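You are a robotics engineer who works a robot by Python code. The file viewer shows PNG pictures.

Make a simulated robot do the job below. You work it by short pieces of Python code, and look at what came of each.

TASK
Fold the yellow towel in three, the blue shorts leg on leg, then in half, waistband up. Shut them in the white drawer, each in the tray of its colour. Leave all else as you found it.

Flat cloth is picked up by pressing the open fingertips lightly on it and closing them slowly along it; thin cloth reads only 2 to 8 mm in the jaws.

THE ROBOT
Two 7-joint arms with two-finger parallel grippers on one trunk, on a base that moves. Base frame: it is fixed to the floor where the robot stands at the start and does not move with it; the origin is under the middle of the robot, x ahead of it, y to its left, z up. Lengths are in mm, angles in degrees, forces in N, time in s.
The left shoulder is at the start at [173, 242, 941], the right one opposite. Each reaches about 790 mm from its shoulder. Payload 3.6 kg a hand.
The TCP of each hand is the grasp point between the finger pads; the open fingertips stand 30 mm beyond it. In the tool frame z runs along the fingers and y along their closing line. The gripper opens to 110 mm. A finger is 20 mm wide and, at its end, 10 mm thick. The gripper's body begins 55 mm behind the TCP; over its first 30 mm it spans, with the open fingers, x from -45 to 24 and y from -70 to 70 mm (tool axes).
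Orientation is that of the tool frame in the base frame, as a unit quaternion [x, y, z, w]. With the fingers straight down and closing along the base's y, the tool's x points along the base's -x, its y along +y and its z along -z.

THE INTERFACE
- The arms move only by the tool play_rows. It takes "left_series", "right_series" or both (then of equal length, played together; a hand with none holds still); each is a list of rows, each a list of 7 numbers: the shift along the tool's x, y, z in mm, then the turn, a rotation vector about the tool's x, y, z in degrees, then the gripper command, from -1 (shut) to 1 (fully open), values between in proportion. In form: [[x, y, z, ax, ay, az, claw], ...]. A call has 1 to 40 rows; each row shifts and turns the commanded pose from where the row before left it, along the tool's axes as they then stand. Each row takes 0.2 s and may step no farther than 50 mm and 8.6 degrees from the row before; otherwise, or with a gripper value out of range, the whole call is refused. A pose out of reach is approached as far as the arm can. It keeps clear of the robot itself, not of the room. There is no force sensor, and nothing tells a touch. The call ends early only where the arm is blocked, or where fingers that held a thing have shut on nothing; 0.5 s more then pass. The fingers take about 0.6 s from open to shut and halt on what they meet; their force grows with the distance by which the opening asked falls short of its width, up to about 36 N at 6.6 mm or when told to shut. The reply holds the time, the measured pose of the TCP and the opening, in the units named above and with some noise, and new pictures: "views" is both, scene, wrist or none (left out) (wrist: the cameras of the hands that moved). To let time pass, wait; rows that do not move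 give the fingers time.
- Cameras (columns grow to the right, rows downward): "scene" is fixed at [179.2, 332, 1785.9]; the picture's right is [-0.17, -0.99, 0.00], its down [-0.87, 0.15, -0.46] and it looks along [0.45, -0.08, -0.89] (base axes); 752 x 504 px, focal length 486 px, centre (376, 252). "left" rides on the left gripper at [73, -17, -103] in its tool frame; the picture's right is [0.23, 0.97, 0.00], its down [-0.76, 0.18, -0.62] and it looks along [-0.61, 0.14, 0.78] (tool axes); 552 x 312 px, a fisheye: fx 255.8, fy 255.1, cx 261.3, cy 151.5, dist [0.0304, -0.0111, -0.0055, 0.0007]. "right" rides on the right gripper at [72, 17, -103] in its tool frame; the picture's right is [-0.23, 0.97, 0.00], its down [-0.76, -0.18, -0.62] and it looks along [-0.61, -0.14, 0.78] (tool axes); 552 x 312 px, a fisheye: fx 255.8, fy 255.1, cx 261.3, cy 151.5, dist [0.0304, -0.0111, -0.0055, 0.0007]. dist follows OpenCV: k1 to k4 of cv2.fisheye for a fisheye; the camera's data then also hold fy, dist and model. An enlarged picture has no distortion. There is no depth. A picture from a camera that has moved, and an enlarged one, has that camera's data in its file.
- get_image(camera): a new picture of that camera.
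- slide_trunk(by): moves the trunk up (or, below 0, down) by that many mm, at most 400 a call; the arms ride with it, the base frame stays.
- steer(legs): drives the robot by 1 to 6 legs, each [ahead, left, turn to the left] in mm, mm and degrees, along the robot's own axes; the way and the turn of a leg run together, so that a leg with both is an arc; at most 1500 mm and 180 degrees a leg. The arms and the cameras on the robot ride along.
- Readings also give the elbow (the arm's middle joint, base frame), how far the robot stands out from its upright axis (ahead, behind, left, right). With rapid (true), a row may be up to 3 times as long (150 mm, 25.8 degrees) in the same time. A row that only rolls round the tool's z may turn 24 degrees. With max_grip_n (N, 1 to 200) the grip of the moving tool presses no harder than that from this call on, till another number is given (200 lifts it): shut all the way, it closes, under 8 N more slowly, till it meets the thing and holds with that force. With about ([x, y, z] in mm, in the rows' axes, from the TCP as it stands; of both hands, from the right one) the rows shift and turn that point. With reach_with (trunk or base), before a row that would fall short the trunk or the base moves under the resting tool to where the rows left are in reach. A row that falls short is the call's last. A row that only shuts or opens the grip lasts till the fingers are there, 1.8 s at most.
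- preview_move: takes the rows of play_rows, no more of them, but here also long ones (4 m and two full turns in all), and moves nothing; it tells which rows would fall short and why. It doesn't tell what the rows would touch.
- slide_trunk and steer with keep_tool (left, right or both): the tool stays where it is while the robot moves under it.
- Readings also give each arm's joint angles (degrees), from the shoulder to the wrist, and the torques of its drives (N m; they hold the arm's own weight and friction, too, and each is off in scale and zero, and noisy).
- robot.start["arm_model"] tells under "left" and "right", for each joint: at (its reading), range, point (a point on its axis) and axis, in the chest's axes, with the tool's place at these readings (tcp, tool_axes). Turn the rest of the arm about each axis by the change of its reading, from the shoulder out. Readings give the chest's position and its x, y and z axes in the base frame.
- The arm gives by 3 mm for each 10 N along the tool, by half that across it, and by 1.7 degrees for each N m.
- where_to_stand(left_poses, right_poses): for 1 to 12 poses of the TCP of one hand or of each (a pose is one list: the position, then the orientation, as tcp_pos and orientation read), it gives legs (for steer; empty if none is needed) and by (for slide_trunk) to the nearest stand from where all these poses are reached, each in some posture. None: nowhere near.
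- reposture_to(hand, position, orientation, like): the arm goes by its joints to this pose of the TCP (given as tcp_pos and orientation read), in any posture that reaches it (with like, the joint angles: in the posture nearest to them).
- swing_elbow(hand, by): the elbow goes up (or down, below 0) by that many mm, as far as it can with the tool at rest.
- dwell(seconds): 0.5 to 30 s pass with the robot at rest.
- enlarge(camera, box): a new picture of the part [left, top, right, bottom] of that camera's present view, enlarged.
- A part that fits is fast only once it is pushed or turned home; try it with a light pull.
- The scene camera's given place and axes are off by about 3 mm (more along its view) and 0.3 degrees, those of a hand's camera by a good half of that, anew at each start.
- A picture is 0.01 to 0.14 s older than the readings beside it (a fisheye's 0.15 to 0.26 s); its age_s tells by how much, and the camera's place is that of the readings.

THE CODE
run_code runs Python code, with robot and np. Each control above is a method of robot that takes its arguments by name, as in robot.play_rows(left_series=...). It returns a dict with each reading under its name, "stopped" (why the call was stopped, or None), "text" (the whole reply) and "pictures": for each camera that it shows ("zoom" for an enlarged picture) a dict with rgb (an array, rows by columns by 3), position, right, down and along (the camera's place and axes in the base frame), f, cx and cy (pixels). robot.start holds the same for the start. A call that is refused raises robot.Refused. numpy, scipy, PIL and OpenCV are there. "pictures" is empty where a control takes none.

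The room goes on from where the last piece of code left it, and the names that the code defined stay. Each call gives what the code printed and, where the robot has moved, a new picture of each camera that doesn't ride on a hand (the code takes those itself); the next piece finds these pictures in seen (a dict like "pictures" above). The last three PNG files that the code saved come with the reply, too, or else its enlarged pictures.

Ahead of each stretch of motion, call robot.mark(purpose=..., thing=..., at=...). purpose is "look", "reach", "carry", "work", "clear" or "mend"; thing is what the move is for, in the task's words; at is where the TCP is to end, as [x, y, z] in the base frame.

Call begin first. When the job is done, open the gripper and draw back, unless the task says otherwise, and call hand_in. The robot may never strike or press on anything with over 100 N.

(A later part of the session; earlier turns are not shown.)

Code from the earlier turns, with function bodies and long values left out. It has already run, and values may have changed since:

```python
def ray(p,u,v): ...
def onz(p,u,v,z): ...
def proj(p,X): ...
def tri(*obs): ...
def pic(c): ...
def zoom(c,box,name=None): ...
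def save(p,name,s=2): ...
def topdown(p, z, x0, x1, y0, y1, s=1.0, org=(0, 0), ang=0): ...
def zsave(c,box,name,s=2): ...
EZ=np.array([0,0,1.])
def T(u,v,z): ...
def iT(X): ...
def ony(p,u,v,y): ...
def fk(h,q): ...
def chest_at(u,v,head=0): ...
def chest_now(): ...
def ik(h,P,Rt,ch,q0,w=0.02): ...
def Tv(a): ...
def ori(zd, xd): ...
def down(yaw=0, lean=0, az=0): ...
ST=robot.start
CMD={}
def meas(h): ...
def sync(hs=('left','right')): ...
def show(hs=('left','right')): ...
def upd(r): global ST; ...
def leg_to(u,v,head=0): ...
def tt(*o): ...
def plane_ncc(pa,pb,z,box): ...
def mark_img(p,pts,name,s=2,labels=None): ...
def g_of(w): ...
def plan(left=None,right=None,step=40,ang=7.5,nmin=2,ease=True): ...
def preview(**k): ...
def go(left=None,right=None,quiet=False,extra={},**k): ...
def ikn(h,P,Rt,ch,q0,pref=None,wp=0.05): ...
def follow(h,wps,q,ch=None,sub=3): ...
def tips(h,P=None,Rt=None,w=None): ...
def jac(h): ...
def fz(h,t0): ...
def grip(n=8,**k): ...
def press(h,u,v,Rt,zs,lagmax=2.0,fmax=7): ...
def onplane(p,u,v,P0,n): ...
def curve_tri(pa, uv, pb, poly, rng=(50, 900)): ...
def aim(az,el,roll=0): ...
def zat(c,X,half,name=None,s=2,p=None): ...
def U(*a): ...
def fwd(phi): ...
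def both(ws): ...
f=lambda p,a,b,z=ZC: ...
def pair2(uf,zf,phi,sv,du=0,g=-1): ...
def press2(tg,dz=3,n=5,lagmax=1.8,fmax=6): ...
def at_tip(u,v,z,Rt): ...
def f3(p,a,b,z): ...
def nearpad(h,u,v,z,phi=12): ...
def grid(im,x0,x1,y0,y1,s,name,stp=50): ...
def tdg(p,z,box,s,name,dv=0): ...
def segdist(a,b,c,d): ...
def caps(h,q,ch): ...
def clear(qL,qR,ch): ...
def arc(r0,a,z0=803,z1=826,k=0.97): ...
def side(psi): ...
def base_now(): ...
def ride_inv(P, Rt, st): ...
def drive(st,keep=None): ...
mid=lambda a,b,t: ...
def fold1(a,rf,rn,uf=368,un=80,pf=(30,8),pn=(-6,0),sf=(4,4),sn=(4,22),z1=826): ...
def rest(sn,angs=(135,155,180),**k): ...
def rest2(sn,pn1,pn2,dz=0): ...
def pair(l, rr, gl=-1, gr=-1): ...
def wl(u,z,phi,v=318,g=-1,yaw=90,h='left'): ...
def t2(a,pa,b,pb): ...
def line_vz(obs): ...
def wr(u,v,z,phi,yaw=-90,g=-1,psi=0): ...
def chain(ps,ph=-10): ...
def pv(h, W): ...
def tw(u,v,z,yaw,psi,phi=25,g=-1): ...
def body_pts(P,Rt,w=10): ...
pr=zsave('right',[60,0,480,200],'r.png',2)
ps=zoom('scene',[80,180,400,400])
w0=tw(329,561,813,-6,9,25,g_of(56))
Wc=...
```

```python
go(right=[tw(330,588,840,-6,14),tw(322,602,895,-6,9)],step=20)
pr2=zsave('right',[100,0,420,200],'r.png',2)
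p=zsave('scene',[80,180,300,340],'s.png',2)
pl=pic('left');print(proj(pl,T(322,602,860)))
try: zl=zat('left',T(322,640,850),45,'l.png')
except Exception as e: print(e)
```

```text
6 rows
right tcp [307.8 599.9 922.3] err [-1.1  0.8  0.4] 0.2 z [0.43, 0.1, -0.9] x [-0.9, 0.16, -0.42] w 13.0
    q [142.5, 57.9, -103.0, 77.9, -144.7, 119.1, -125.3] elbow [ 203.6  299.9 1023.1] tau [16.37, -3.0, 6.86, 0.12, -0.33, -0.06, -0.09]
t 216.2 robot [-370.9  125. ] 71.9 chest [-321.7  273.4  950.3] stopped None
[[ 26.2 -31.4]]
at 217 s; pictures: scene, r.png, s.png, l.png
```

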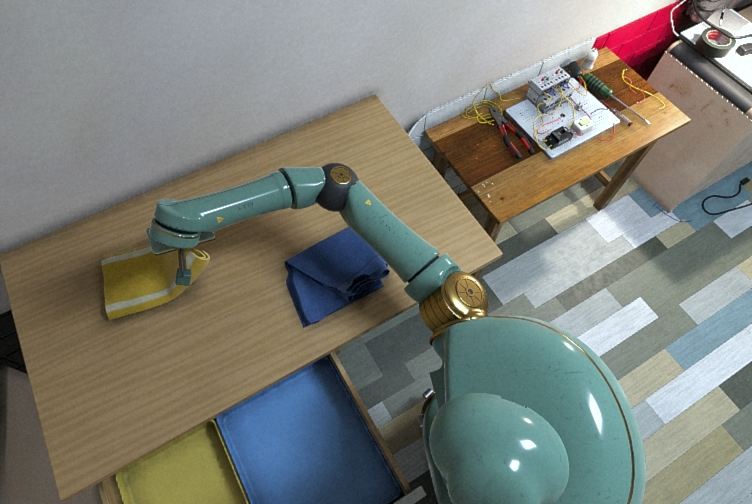

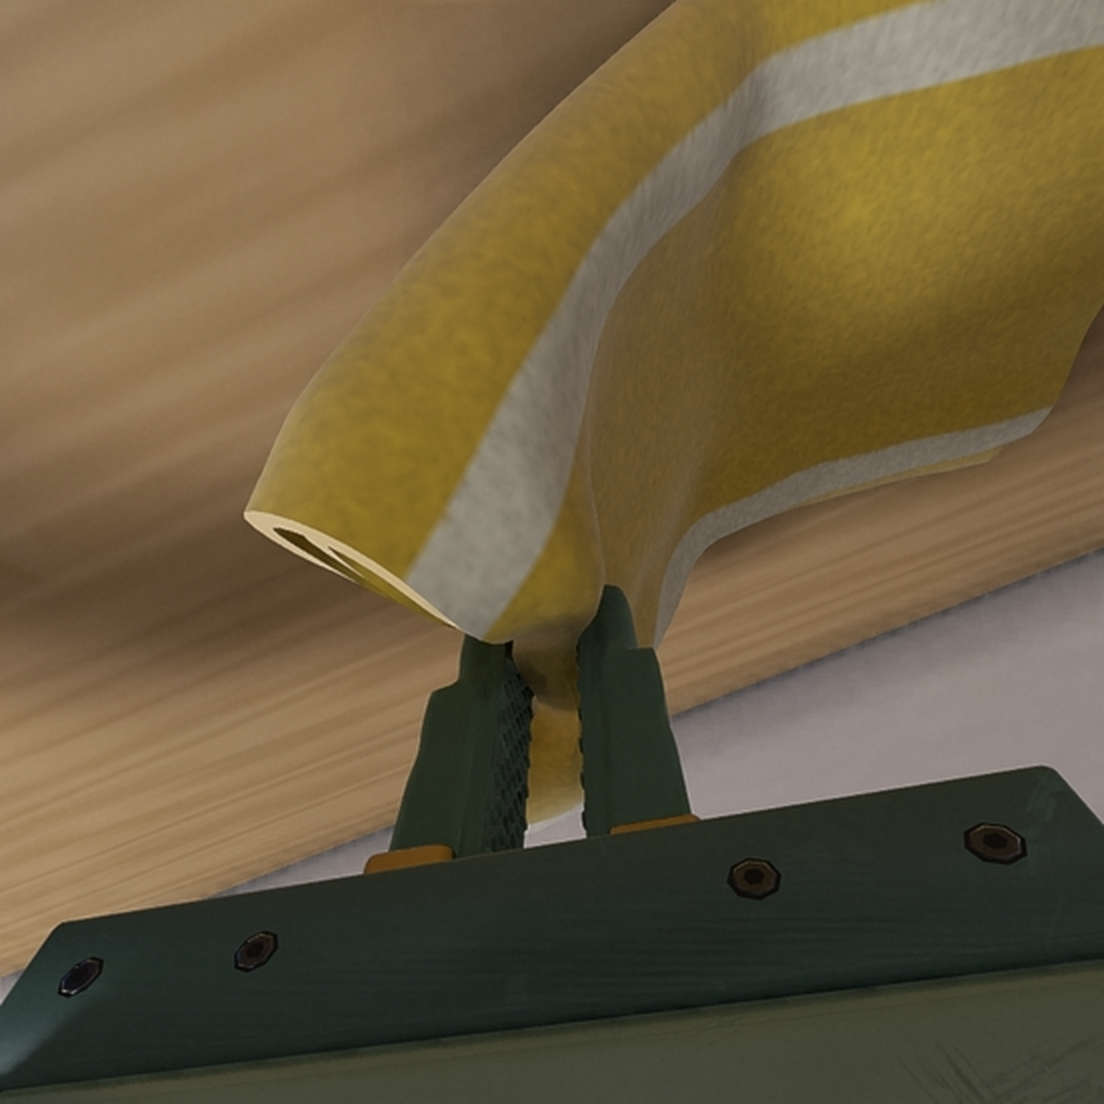

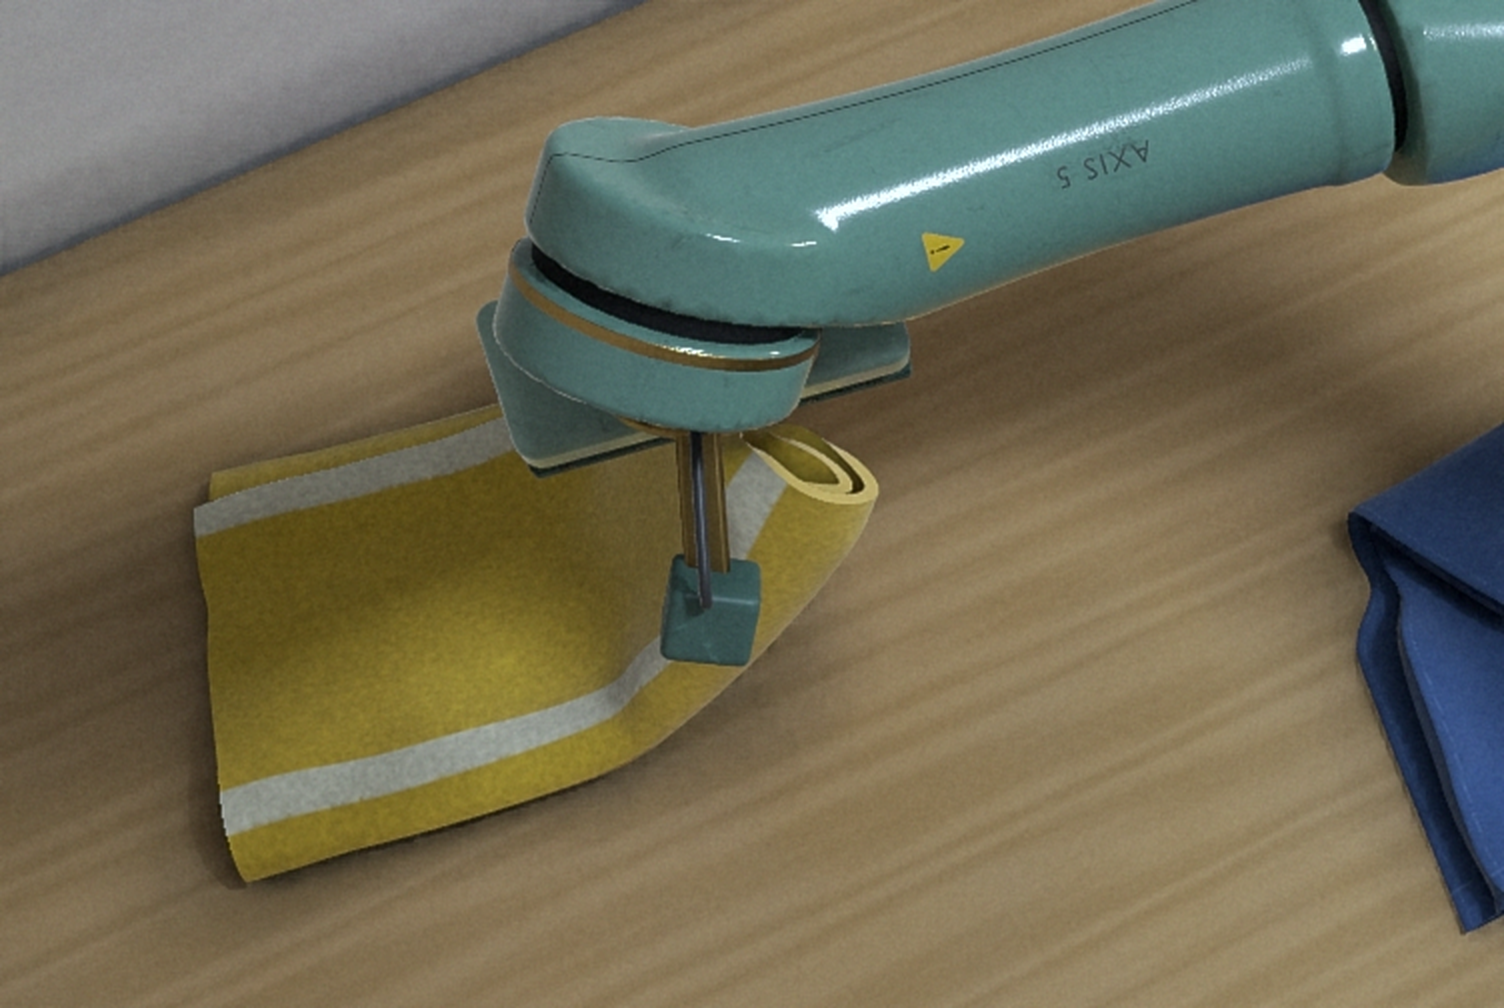

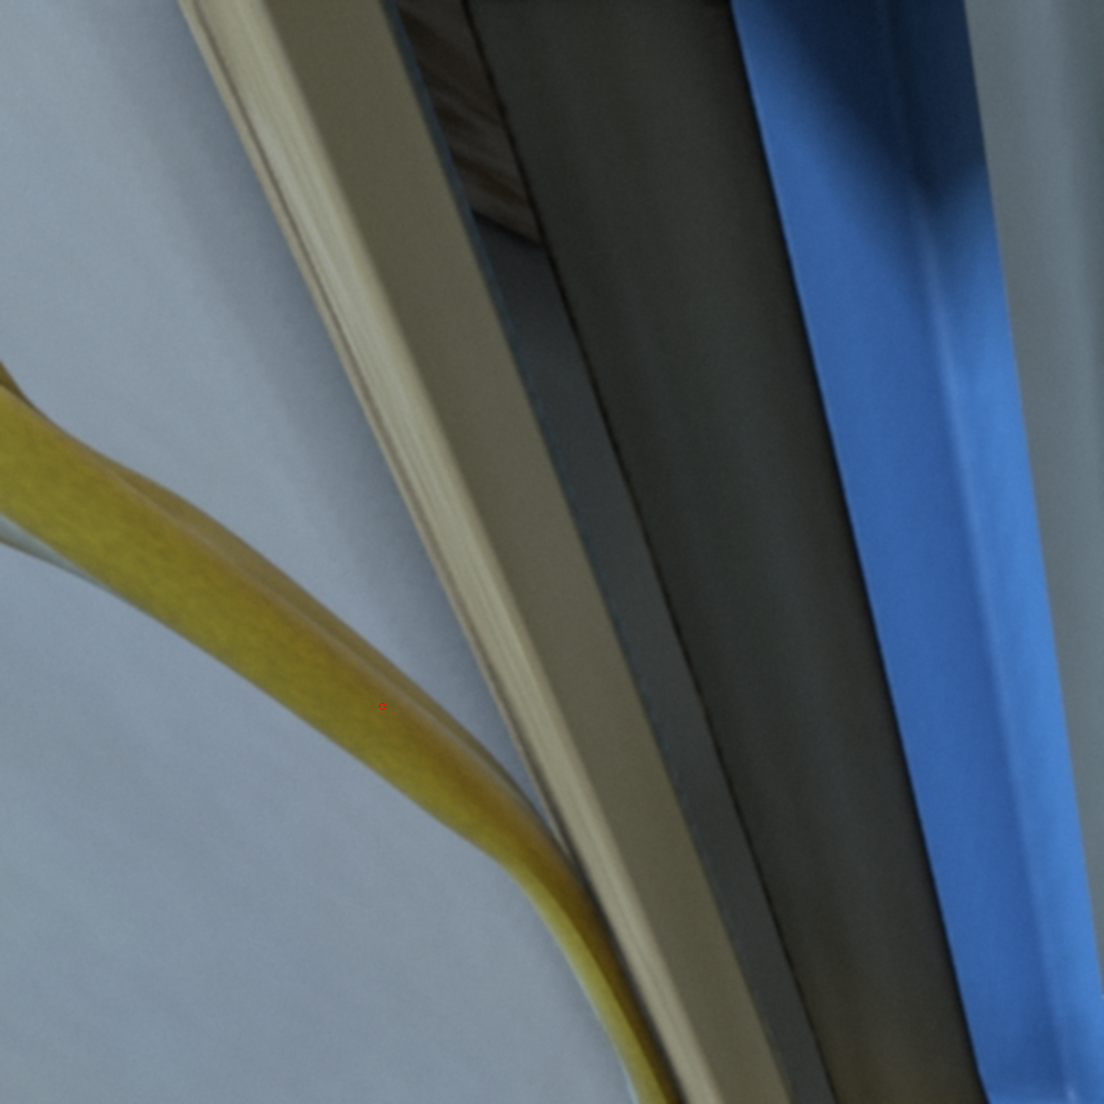

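```python
W=[tw(300,615,960,-5,8),tw(255,628,1025,-2,6),tw(190,645,1058,10,5)]
print(pv('right',W))
go(right=W,step=22)
pr2=zsave('right',[100,0,420,200],'r.png',2)
p=zsave('scene',[60,160,300,380],'s.png',2)
zl=zsave('left',[0,0,120,160],'l.png',2)
```

```text
every row is in reach
12 rows
right tcp [ 175.8  640.5 1084.6] err [-2.1  0.  -0.5] 0.2 z [0.4, 0.15, -0.9] x [-0.9, -0.12, -0.42] w 12.7
    q [161.2, 35.1, -109.6, 64.5, -137.1, 135.8, -147.9] elbow [ 124.   351.6 1130. ] tau [17.73, -2.22, 5.55, -1.46, -0.37, -0.2, -0.07]
t 219.4 robot [-370.9  125. ] 71.9 chest [-321.7  273.2  950.4] stopped None
at 222 s; pictures: scene, r.png, s.png, l.png
```

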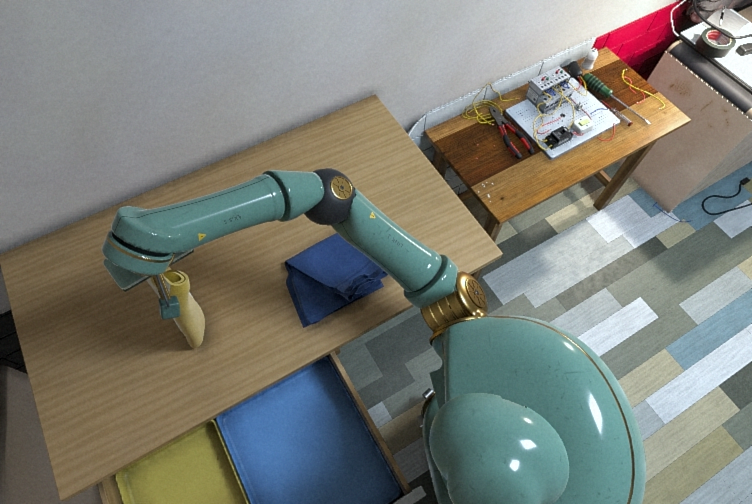

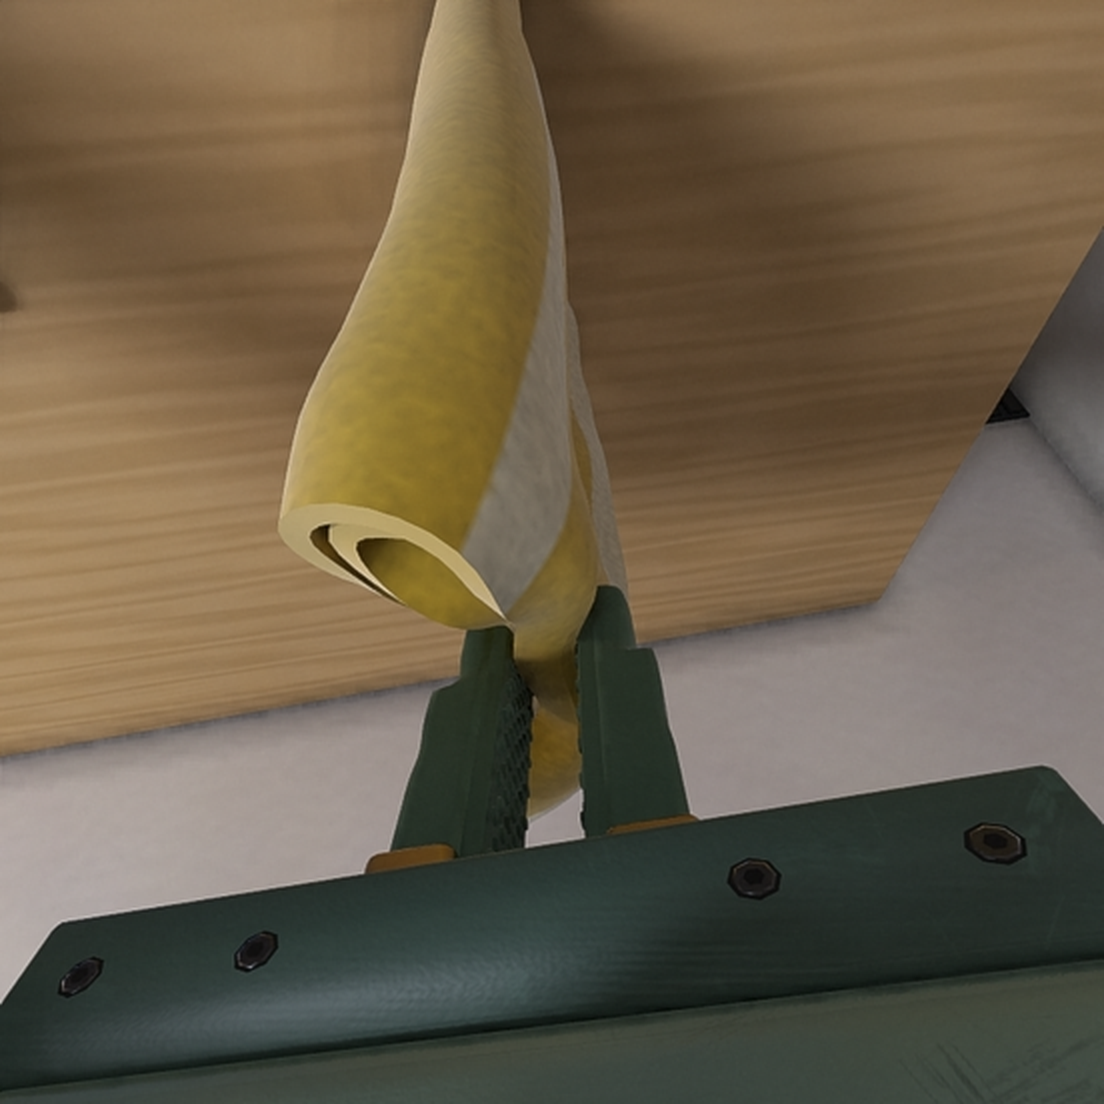

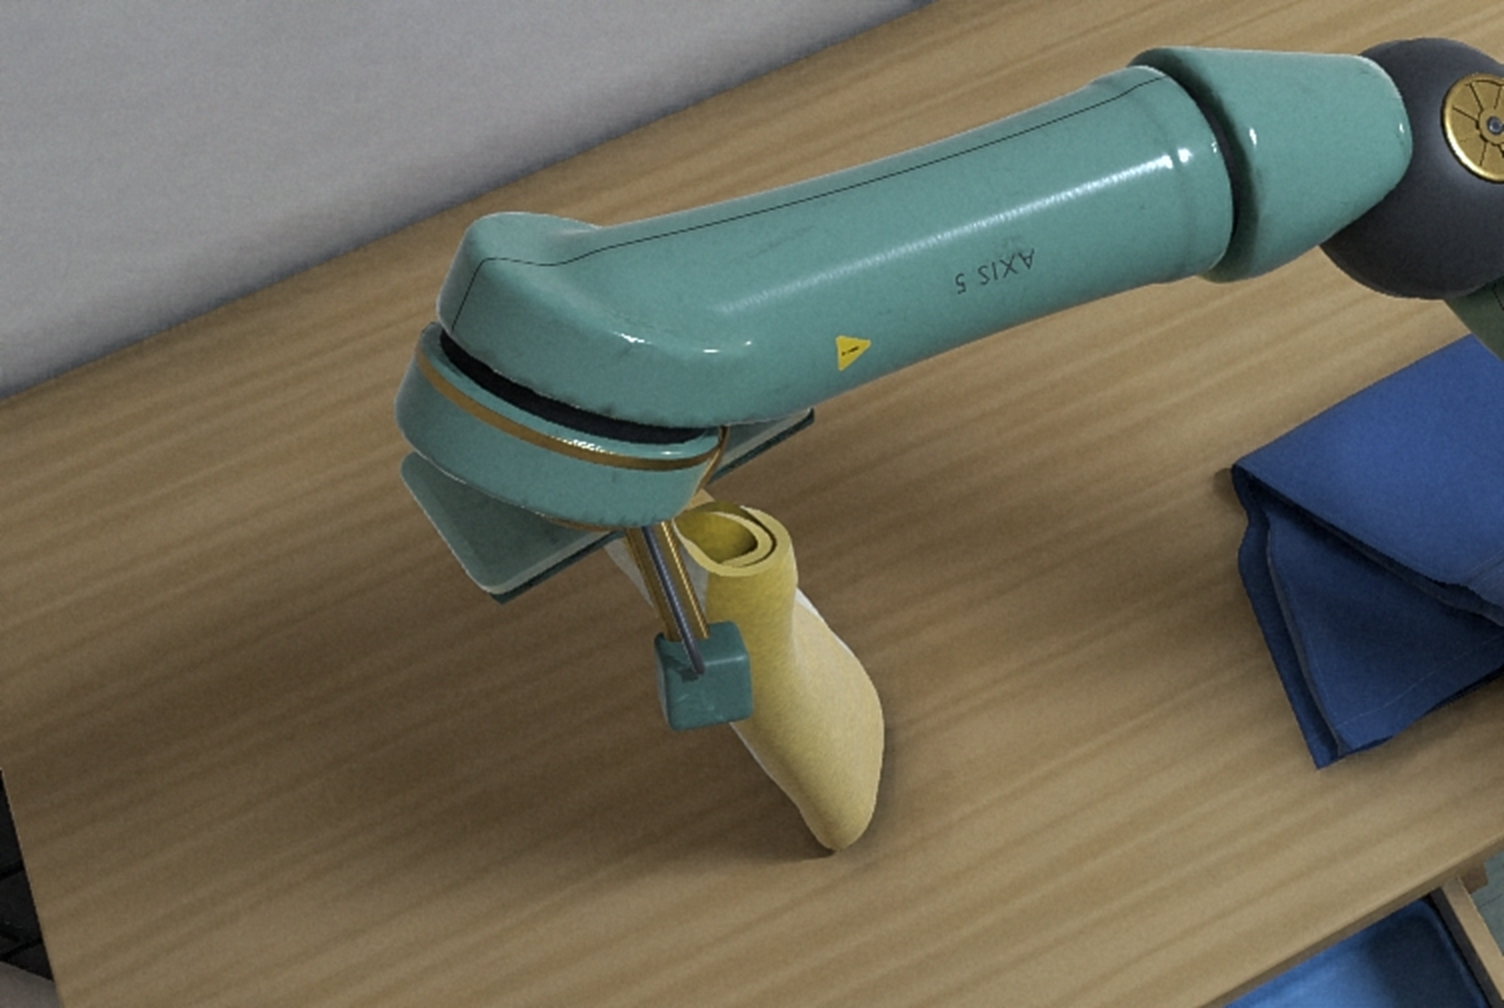

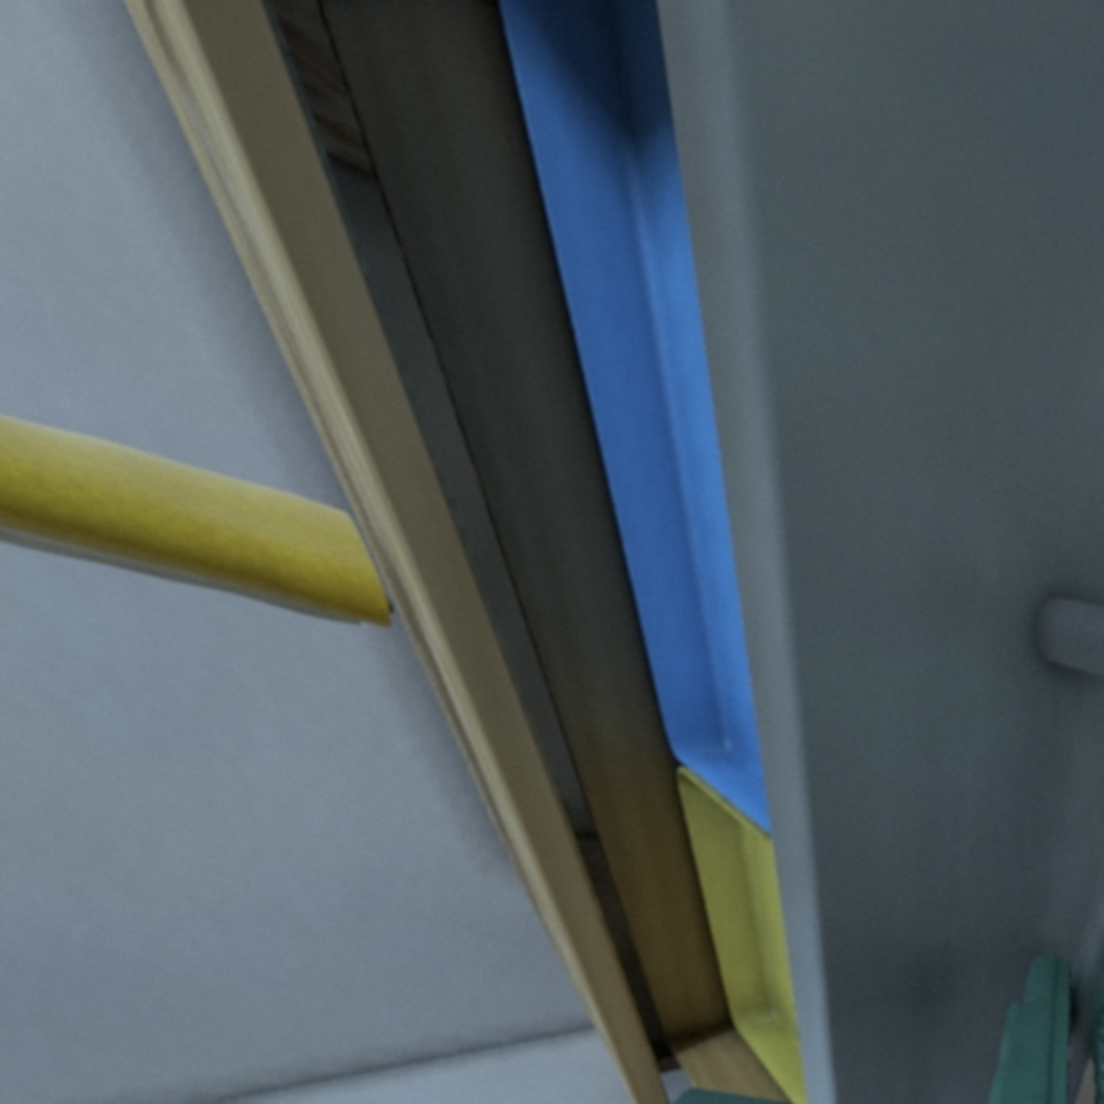

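```python
W=[tw(120,678,1074,25,4),tw(0,735,1072,52,3),tw(-130,790,1035,78,2),tw(-235,820,985,90,2)]
tx=pv('right',W+[tw(-255,822,940,90,2)]);print(tx)
if 'every row' in tx:
    go(right=W,step=26,ang=5)
    pr2=zsave('right',[60,0,480,200],'r.png',2)
    p=zsave('scene',[40,330,300,504],'s.png',2)
    zl=zsave('left',[0,60,260,312],'l.png',2)
```

```text
right hand would fall short: row 4 (row 4: joint 7 at its end (1 is at the shoulder); short by 37.0 mm and 4.0 degrees; another posture of the arm reaches the last pose; with reach_with the robot looks for a place from which the rows are in reach)
at 222 s; pictures: scene
```

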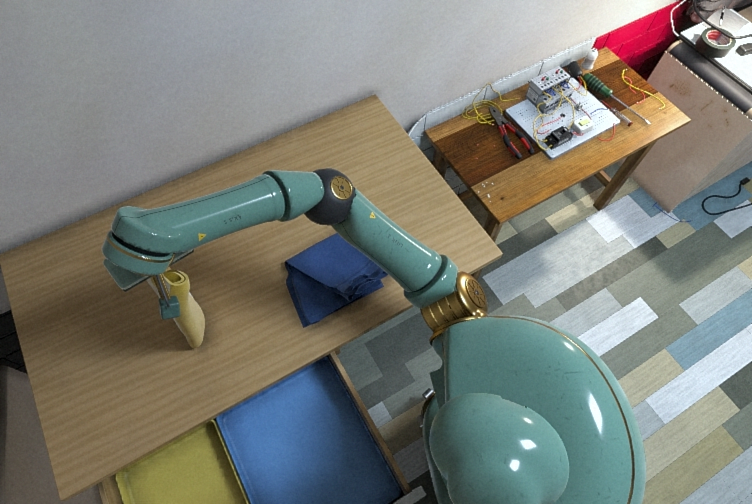

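```python
for last in (tw(-235,820,975,84,2),tw(-235,820,975,86,6,28),tw(-230,820,968,88,6,28),tw(-230,820,968,88,10,25),tw(-225,820,965,88,3,25)):
    W=[tw(120,678,1074,25,4),tw(0,735,1072,52,3),tw(-125,788,1025,76,3),last]
    print(iT(last[0]),pv('right',W+[tw(-250,822,930,90,4,26)]))
q=follow('right',[CMD['right']]+[w[:2] for w in W],np.array(ST['right_joint angles']))
```

```text
[-235.4  807.3 1002.2] every row is in reach
[-233.2  805.8 1001.3] every row is in reach
[-227.7  805.8  994.3] every row is in reach
[-225.7  807.2  994.8] every row is in reach
[-224.   807.3  992.2] every row is in reach
right [ 177.9  640.5 1085.1] [ 162.   34. -113.   64. -133.  133. -147.] 0.0 elbow [ 121.  350. 1134.]
right [ 109.3  670.9 1101.1] [ 162.   28. -109.   63. -127.  130. -153.] 0.0 elbow [  93.  371. 1146.]
right [  -6.7  724.1 1099.2] [ 158.   17. -101.   59. -118.  121. -162.] 0.0 elbow [  46.  412. 1146.]
right [-126.7  775.4 1052.2] [ 151.    5.  -96.   55. -109.  107. -168.] 0.0 elbow [  -6.  458. 1122.]
right [-224.   807.3  992.2] [ 145.   -7.  -96.   47. -105.   98. -170.] 0.0 elbow [ -68.  491. 1089.]
at 222 s; pictures: scene
```

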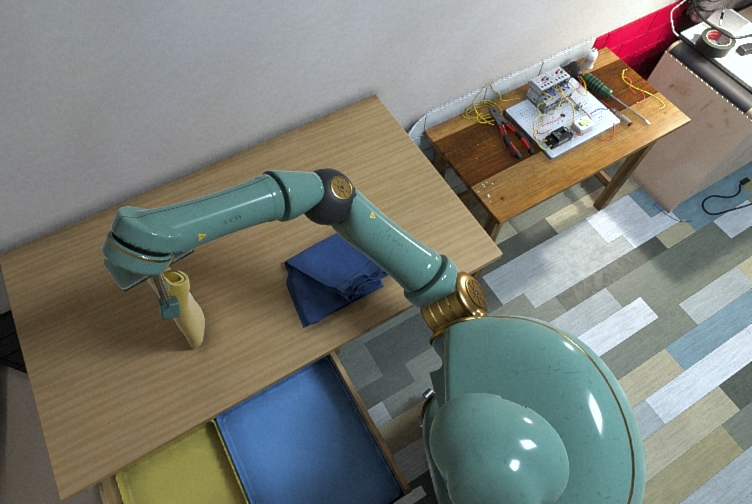

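```python
W=[tw(120,678,1074,25,4),tw(-10,738,1072,53,3),tw(-125,788,1032,75,4),tw(-230,820,975,86,6,26)]
o,_=plan(right=W,step=26,ang=5);tx=robot.preview_move(**o)['text'];print(tx)
if 'every row' in tx:
    go(right=W,step=26,ang=5)
    pr2=zsave('right',[60,0,480,200],'r.png',2)
    p=zsave('scene',[40,330,300,504],'s.png',2)
    zl=zsave('left',[0,60,260,312],'l.png',2)
```

```text
every row is in reach
20 rows
right tcp [-229.6  807.8 1002. ] err [-1.5  1.1  0.2] 0.2 z [-0.06, 0.44, -0.89] x [-0.11, -0.89, -0.44] w 9.6
    q [140.5, -7.2, -84.0, 47.1, -119.1, 103.5, -168.3] elbow [ -64.6  498.4 1072.9] tau [20.35, 2.51, 5.17, -1.03, -0.18, -0.18, -0.13]
t 226.7 robot [-370.9  125. ] 71.9 chest [-321.5  273.8  948.8] stopped None
at 228 s; pictures: scene, r.png, s.png, l.png
```

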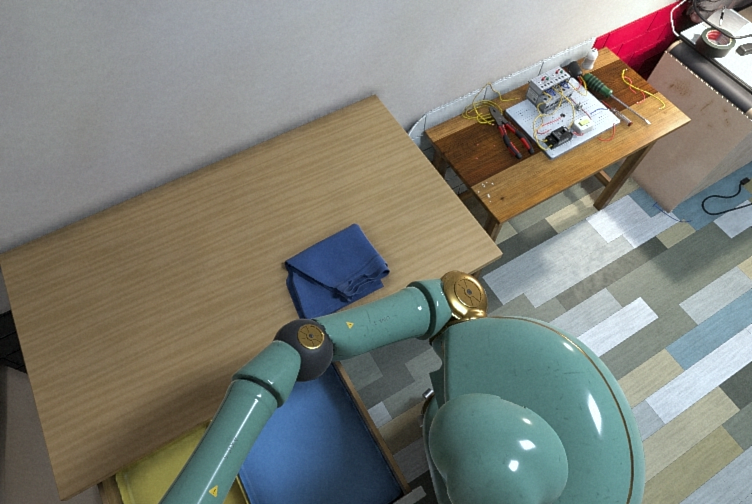

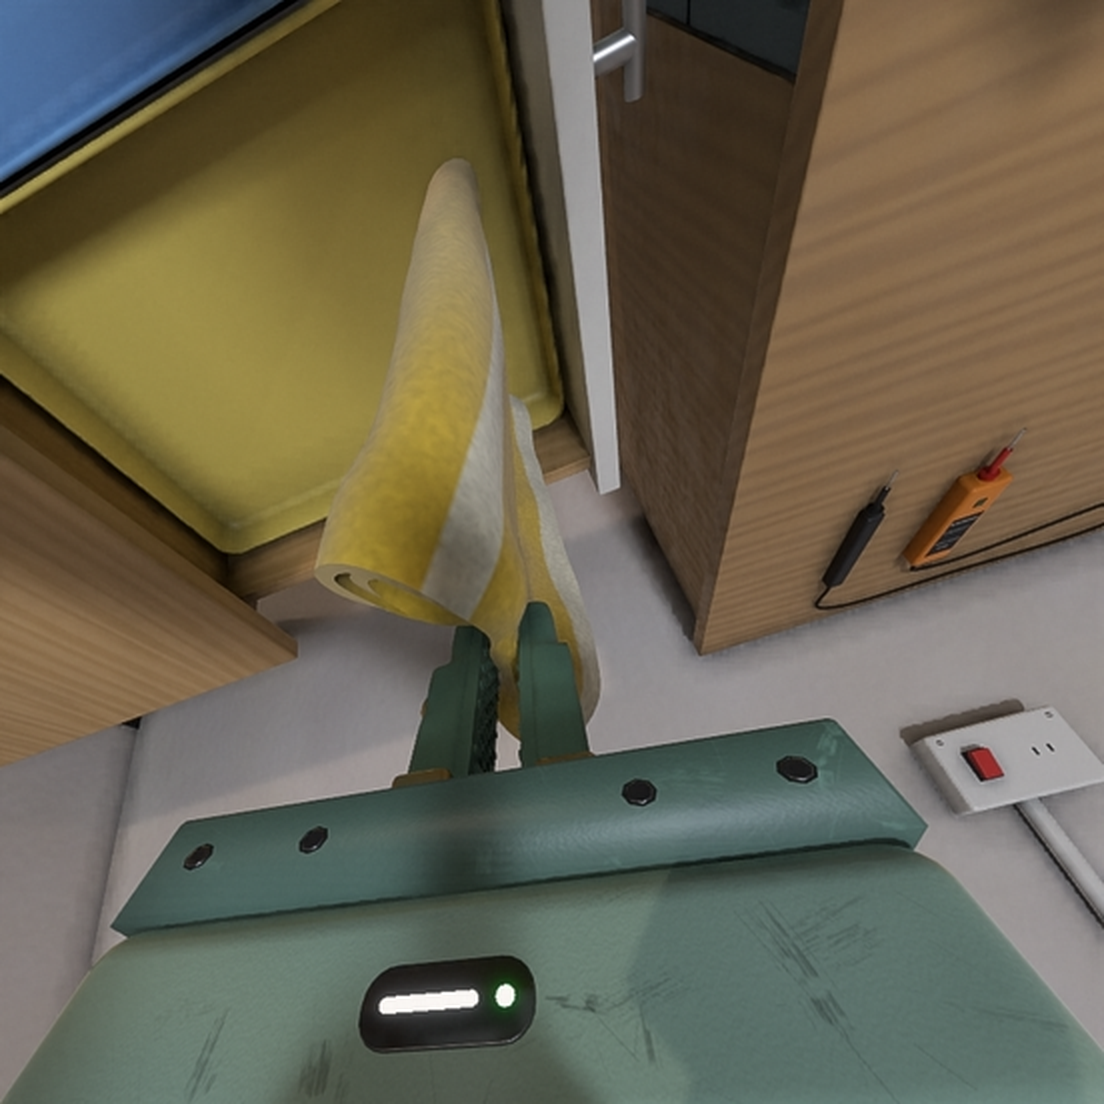

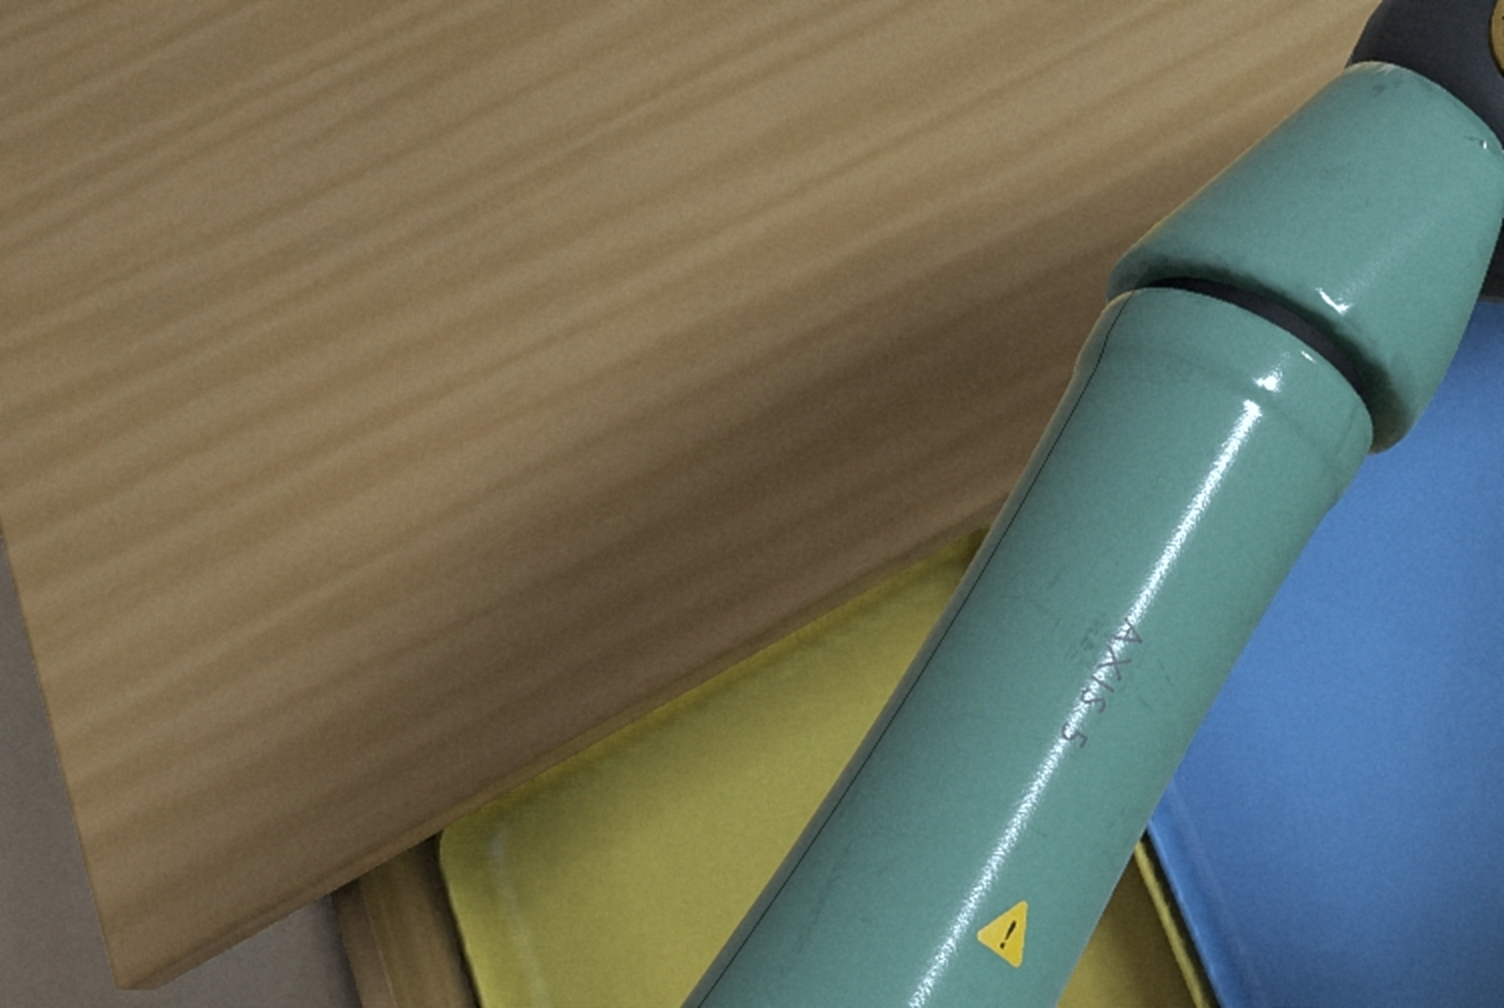

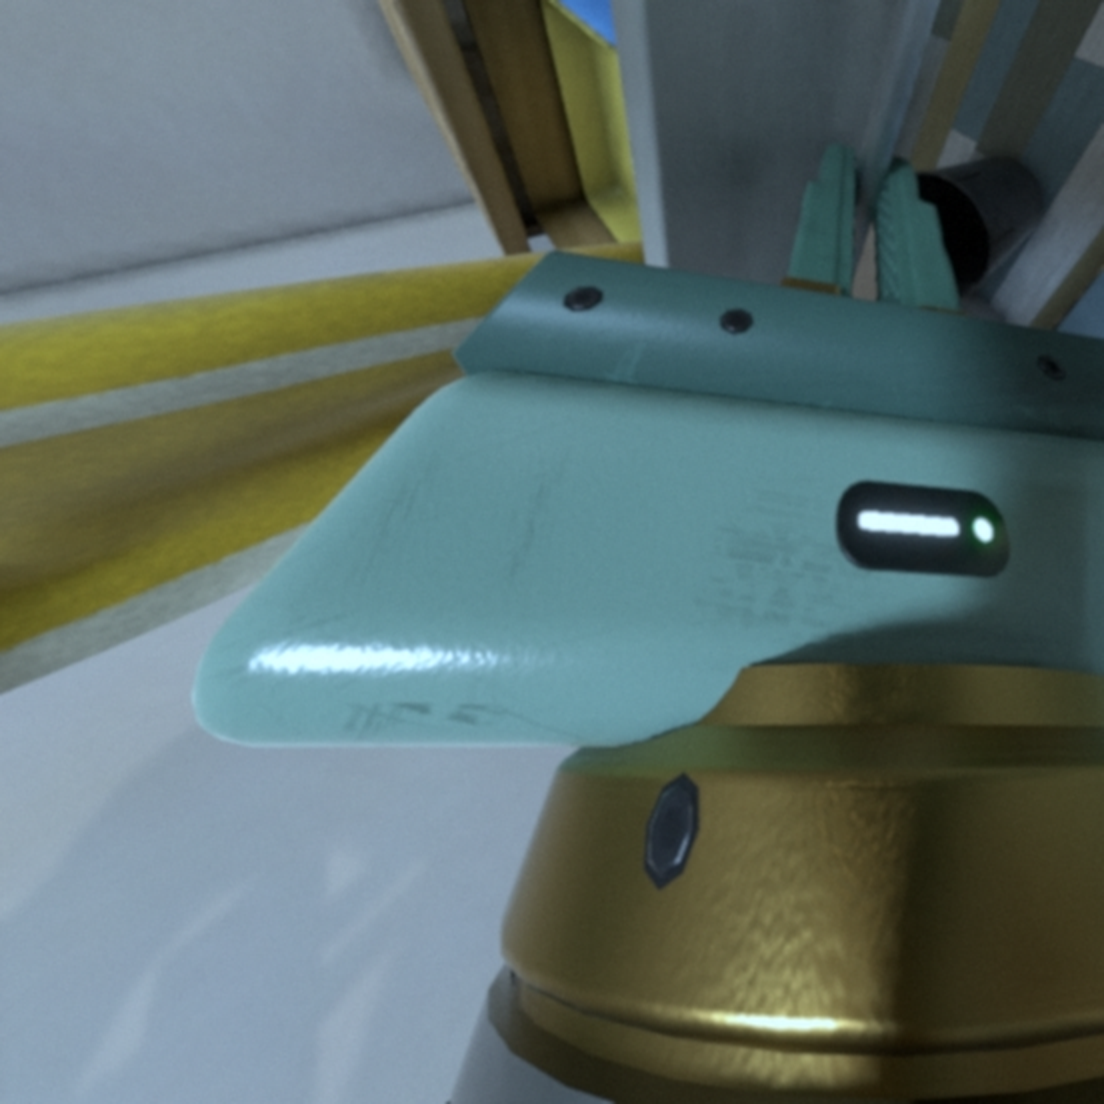

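```python
for z in (700,715,730): print(z,'near bottom',f(pr2,455,160,z),'far bottom',f(pr2,517,400,z))
print('rim fl',f(pr2,562,418,708),'bl',f(pr2,228,556,708),'front rim',f(pr2,505,60,708),'right rim',f(pr2,150,100,708),'left rim',f(pr2,310,528,708))
print('floor fl',f(pr2,530,398,680),'bl',f(pr2,235,520,680),'br',f(pr2,10,318,680))
print('panel top inner',f(pr2,575,250,775),'table edge',f(pr2,150,540,800))
```

```text
700 near bottom [-269.6  783. ] far bottom [-269.1  912.1]
715 near bottom [-268.7  779.5] far bottom [-268.3  903.3]
730 near bottom [-267.8  776. ] far bottom [-267.4  894.5]
rim fl [-300.3  935.3] bl [ 26.6 933.1] front rim [-303.3  760.7] right rim [-144.9  721.1] left rim [-57.8 938.9]
floor fl [-281.1  926.6] bl [ 10.2 921.6] br [ 12.  757.7]
panel top inner [-311.5  811.7] table edge [-14.5 842.2]
at 228 s; pictures: none, as the robot has not moved
```

```python
W=[tw(-233,811,940,88,6,26),tw(-218,812,888,90,5,25),tw(-168,817,825,90,0,25),tw(-130,820,788,90,-6,25)]
o,_=plan(right=W,step=22,ang=5);tx=robot.preview_move(**o)['text'];print(tx)
if 'every row' in tx:
    go(right=W,step=22,ang=5)
    pr2=zsave('right',[60,0,552,200],'r.png',2)
    p=zsave('scene',[40,330,300,504],'s.png',2)
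    zl=zsave('left',[0,60,200,260],'l.png',2)
```

```text
every row is in reach
12 rows
right tcp [-134.9  807.7  815.2] err [-2.1  0.4  0.2] 0.2 z [0.09, 0.42, -0.9] x [0.04, -0.91, -0.42] w 9.3
    q [123.2, 9.3, -93.7, 72.7, -131.0, 91.2, -160.7] elbow [ 30.9 501.9 982.8] tau [22.35, 1.2, 6.69, 0.02, -0.34, 0.07, -0.07]
t 231.1 robot [-370.9  125. ] 71.9 chest [-321.7  273.4  950.1] stopped None
at 231 s; pictures: scene, r.png, s.png, l.png
```

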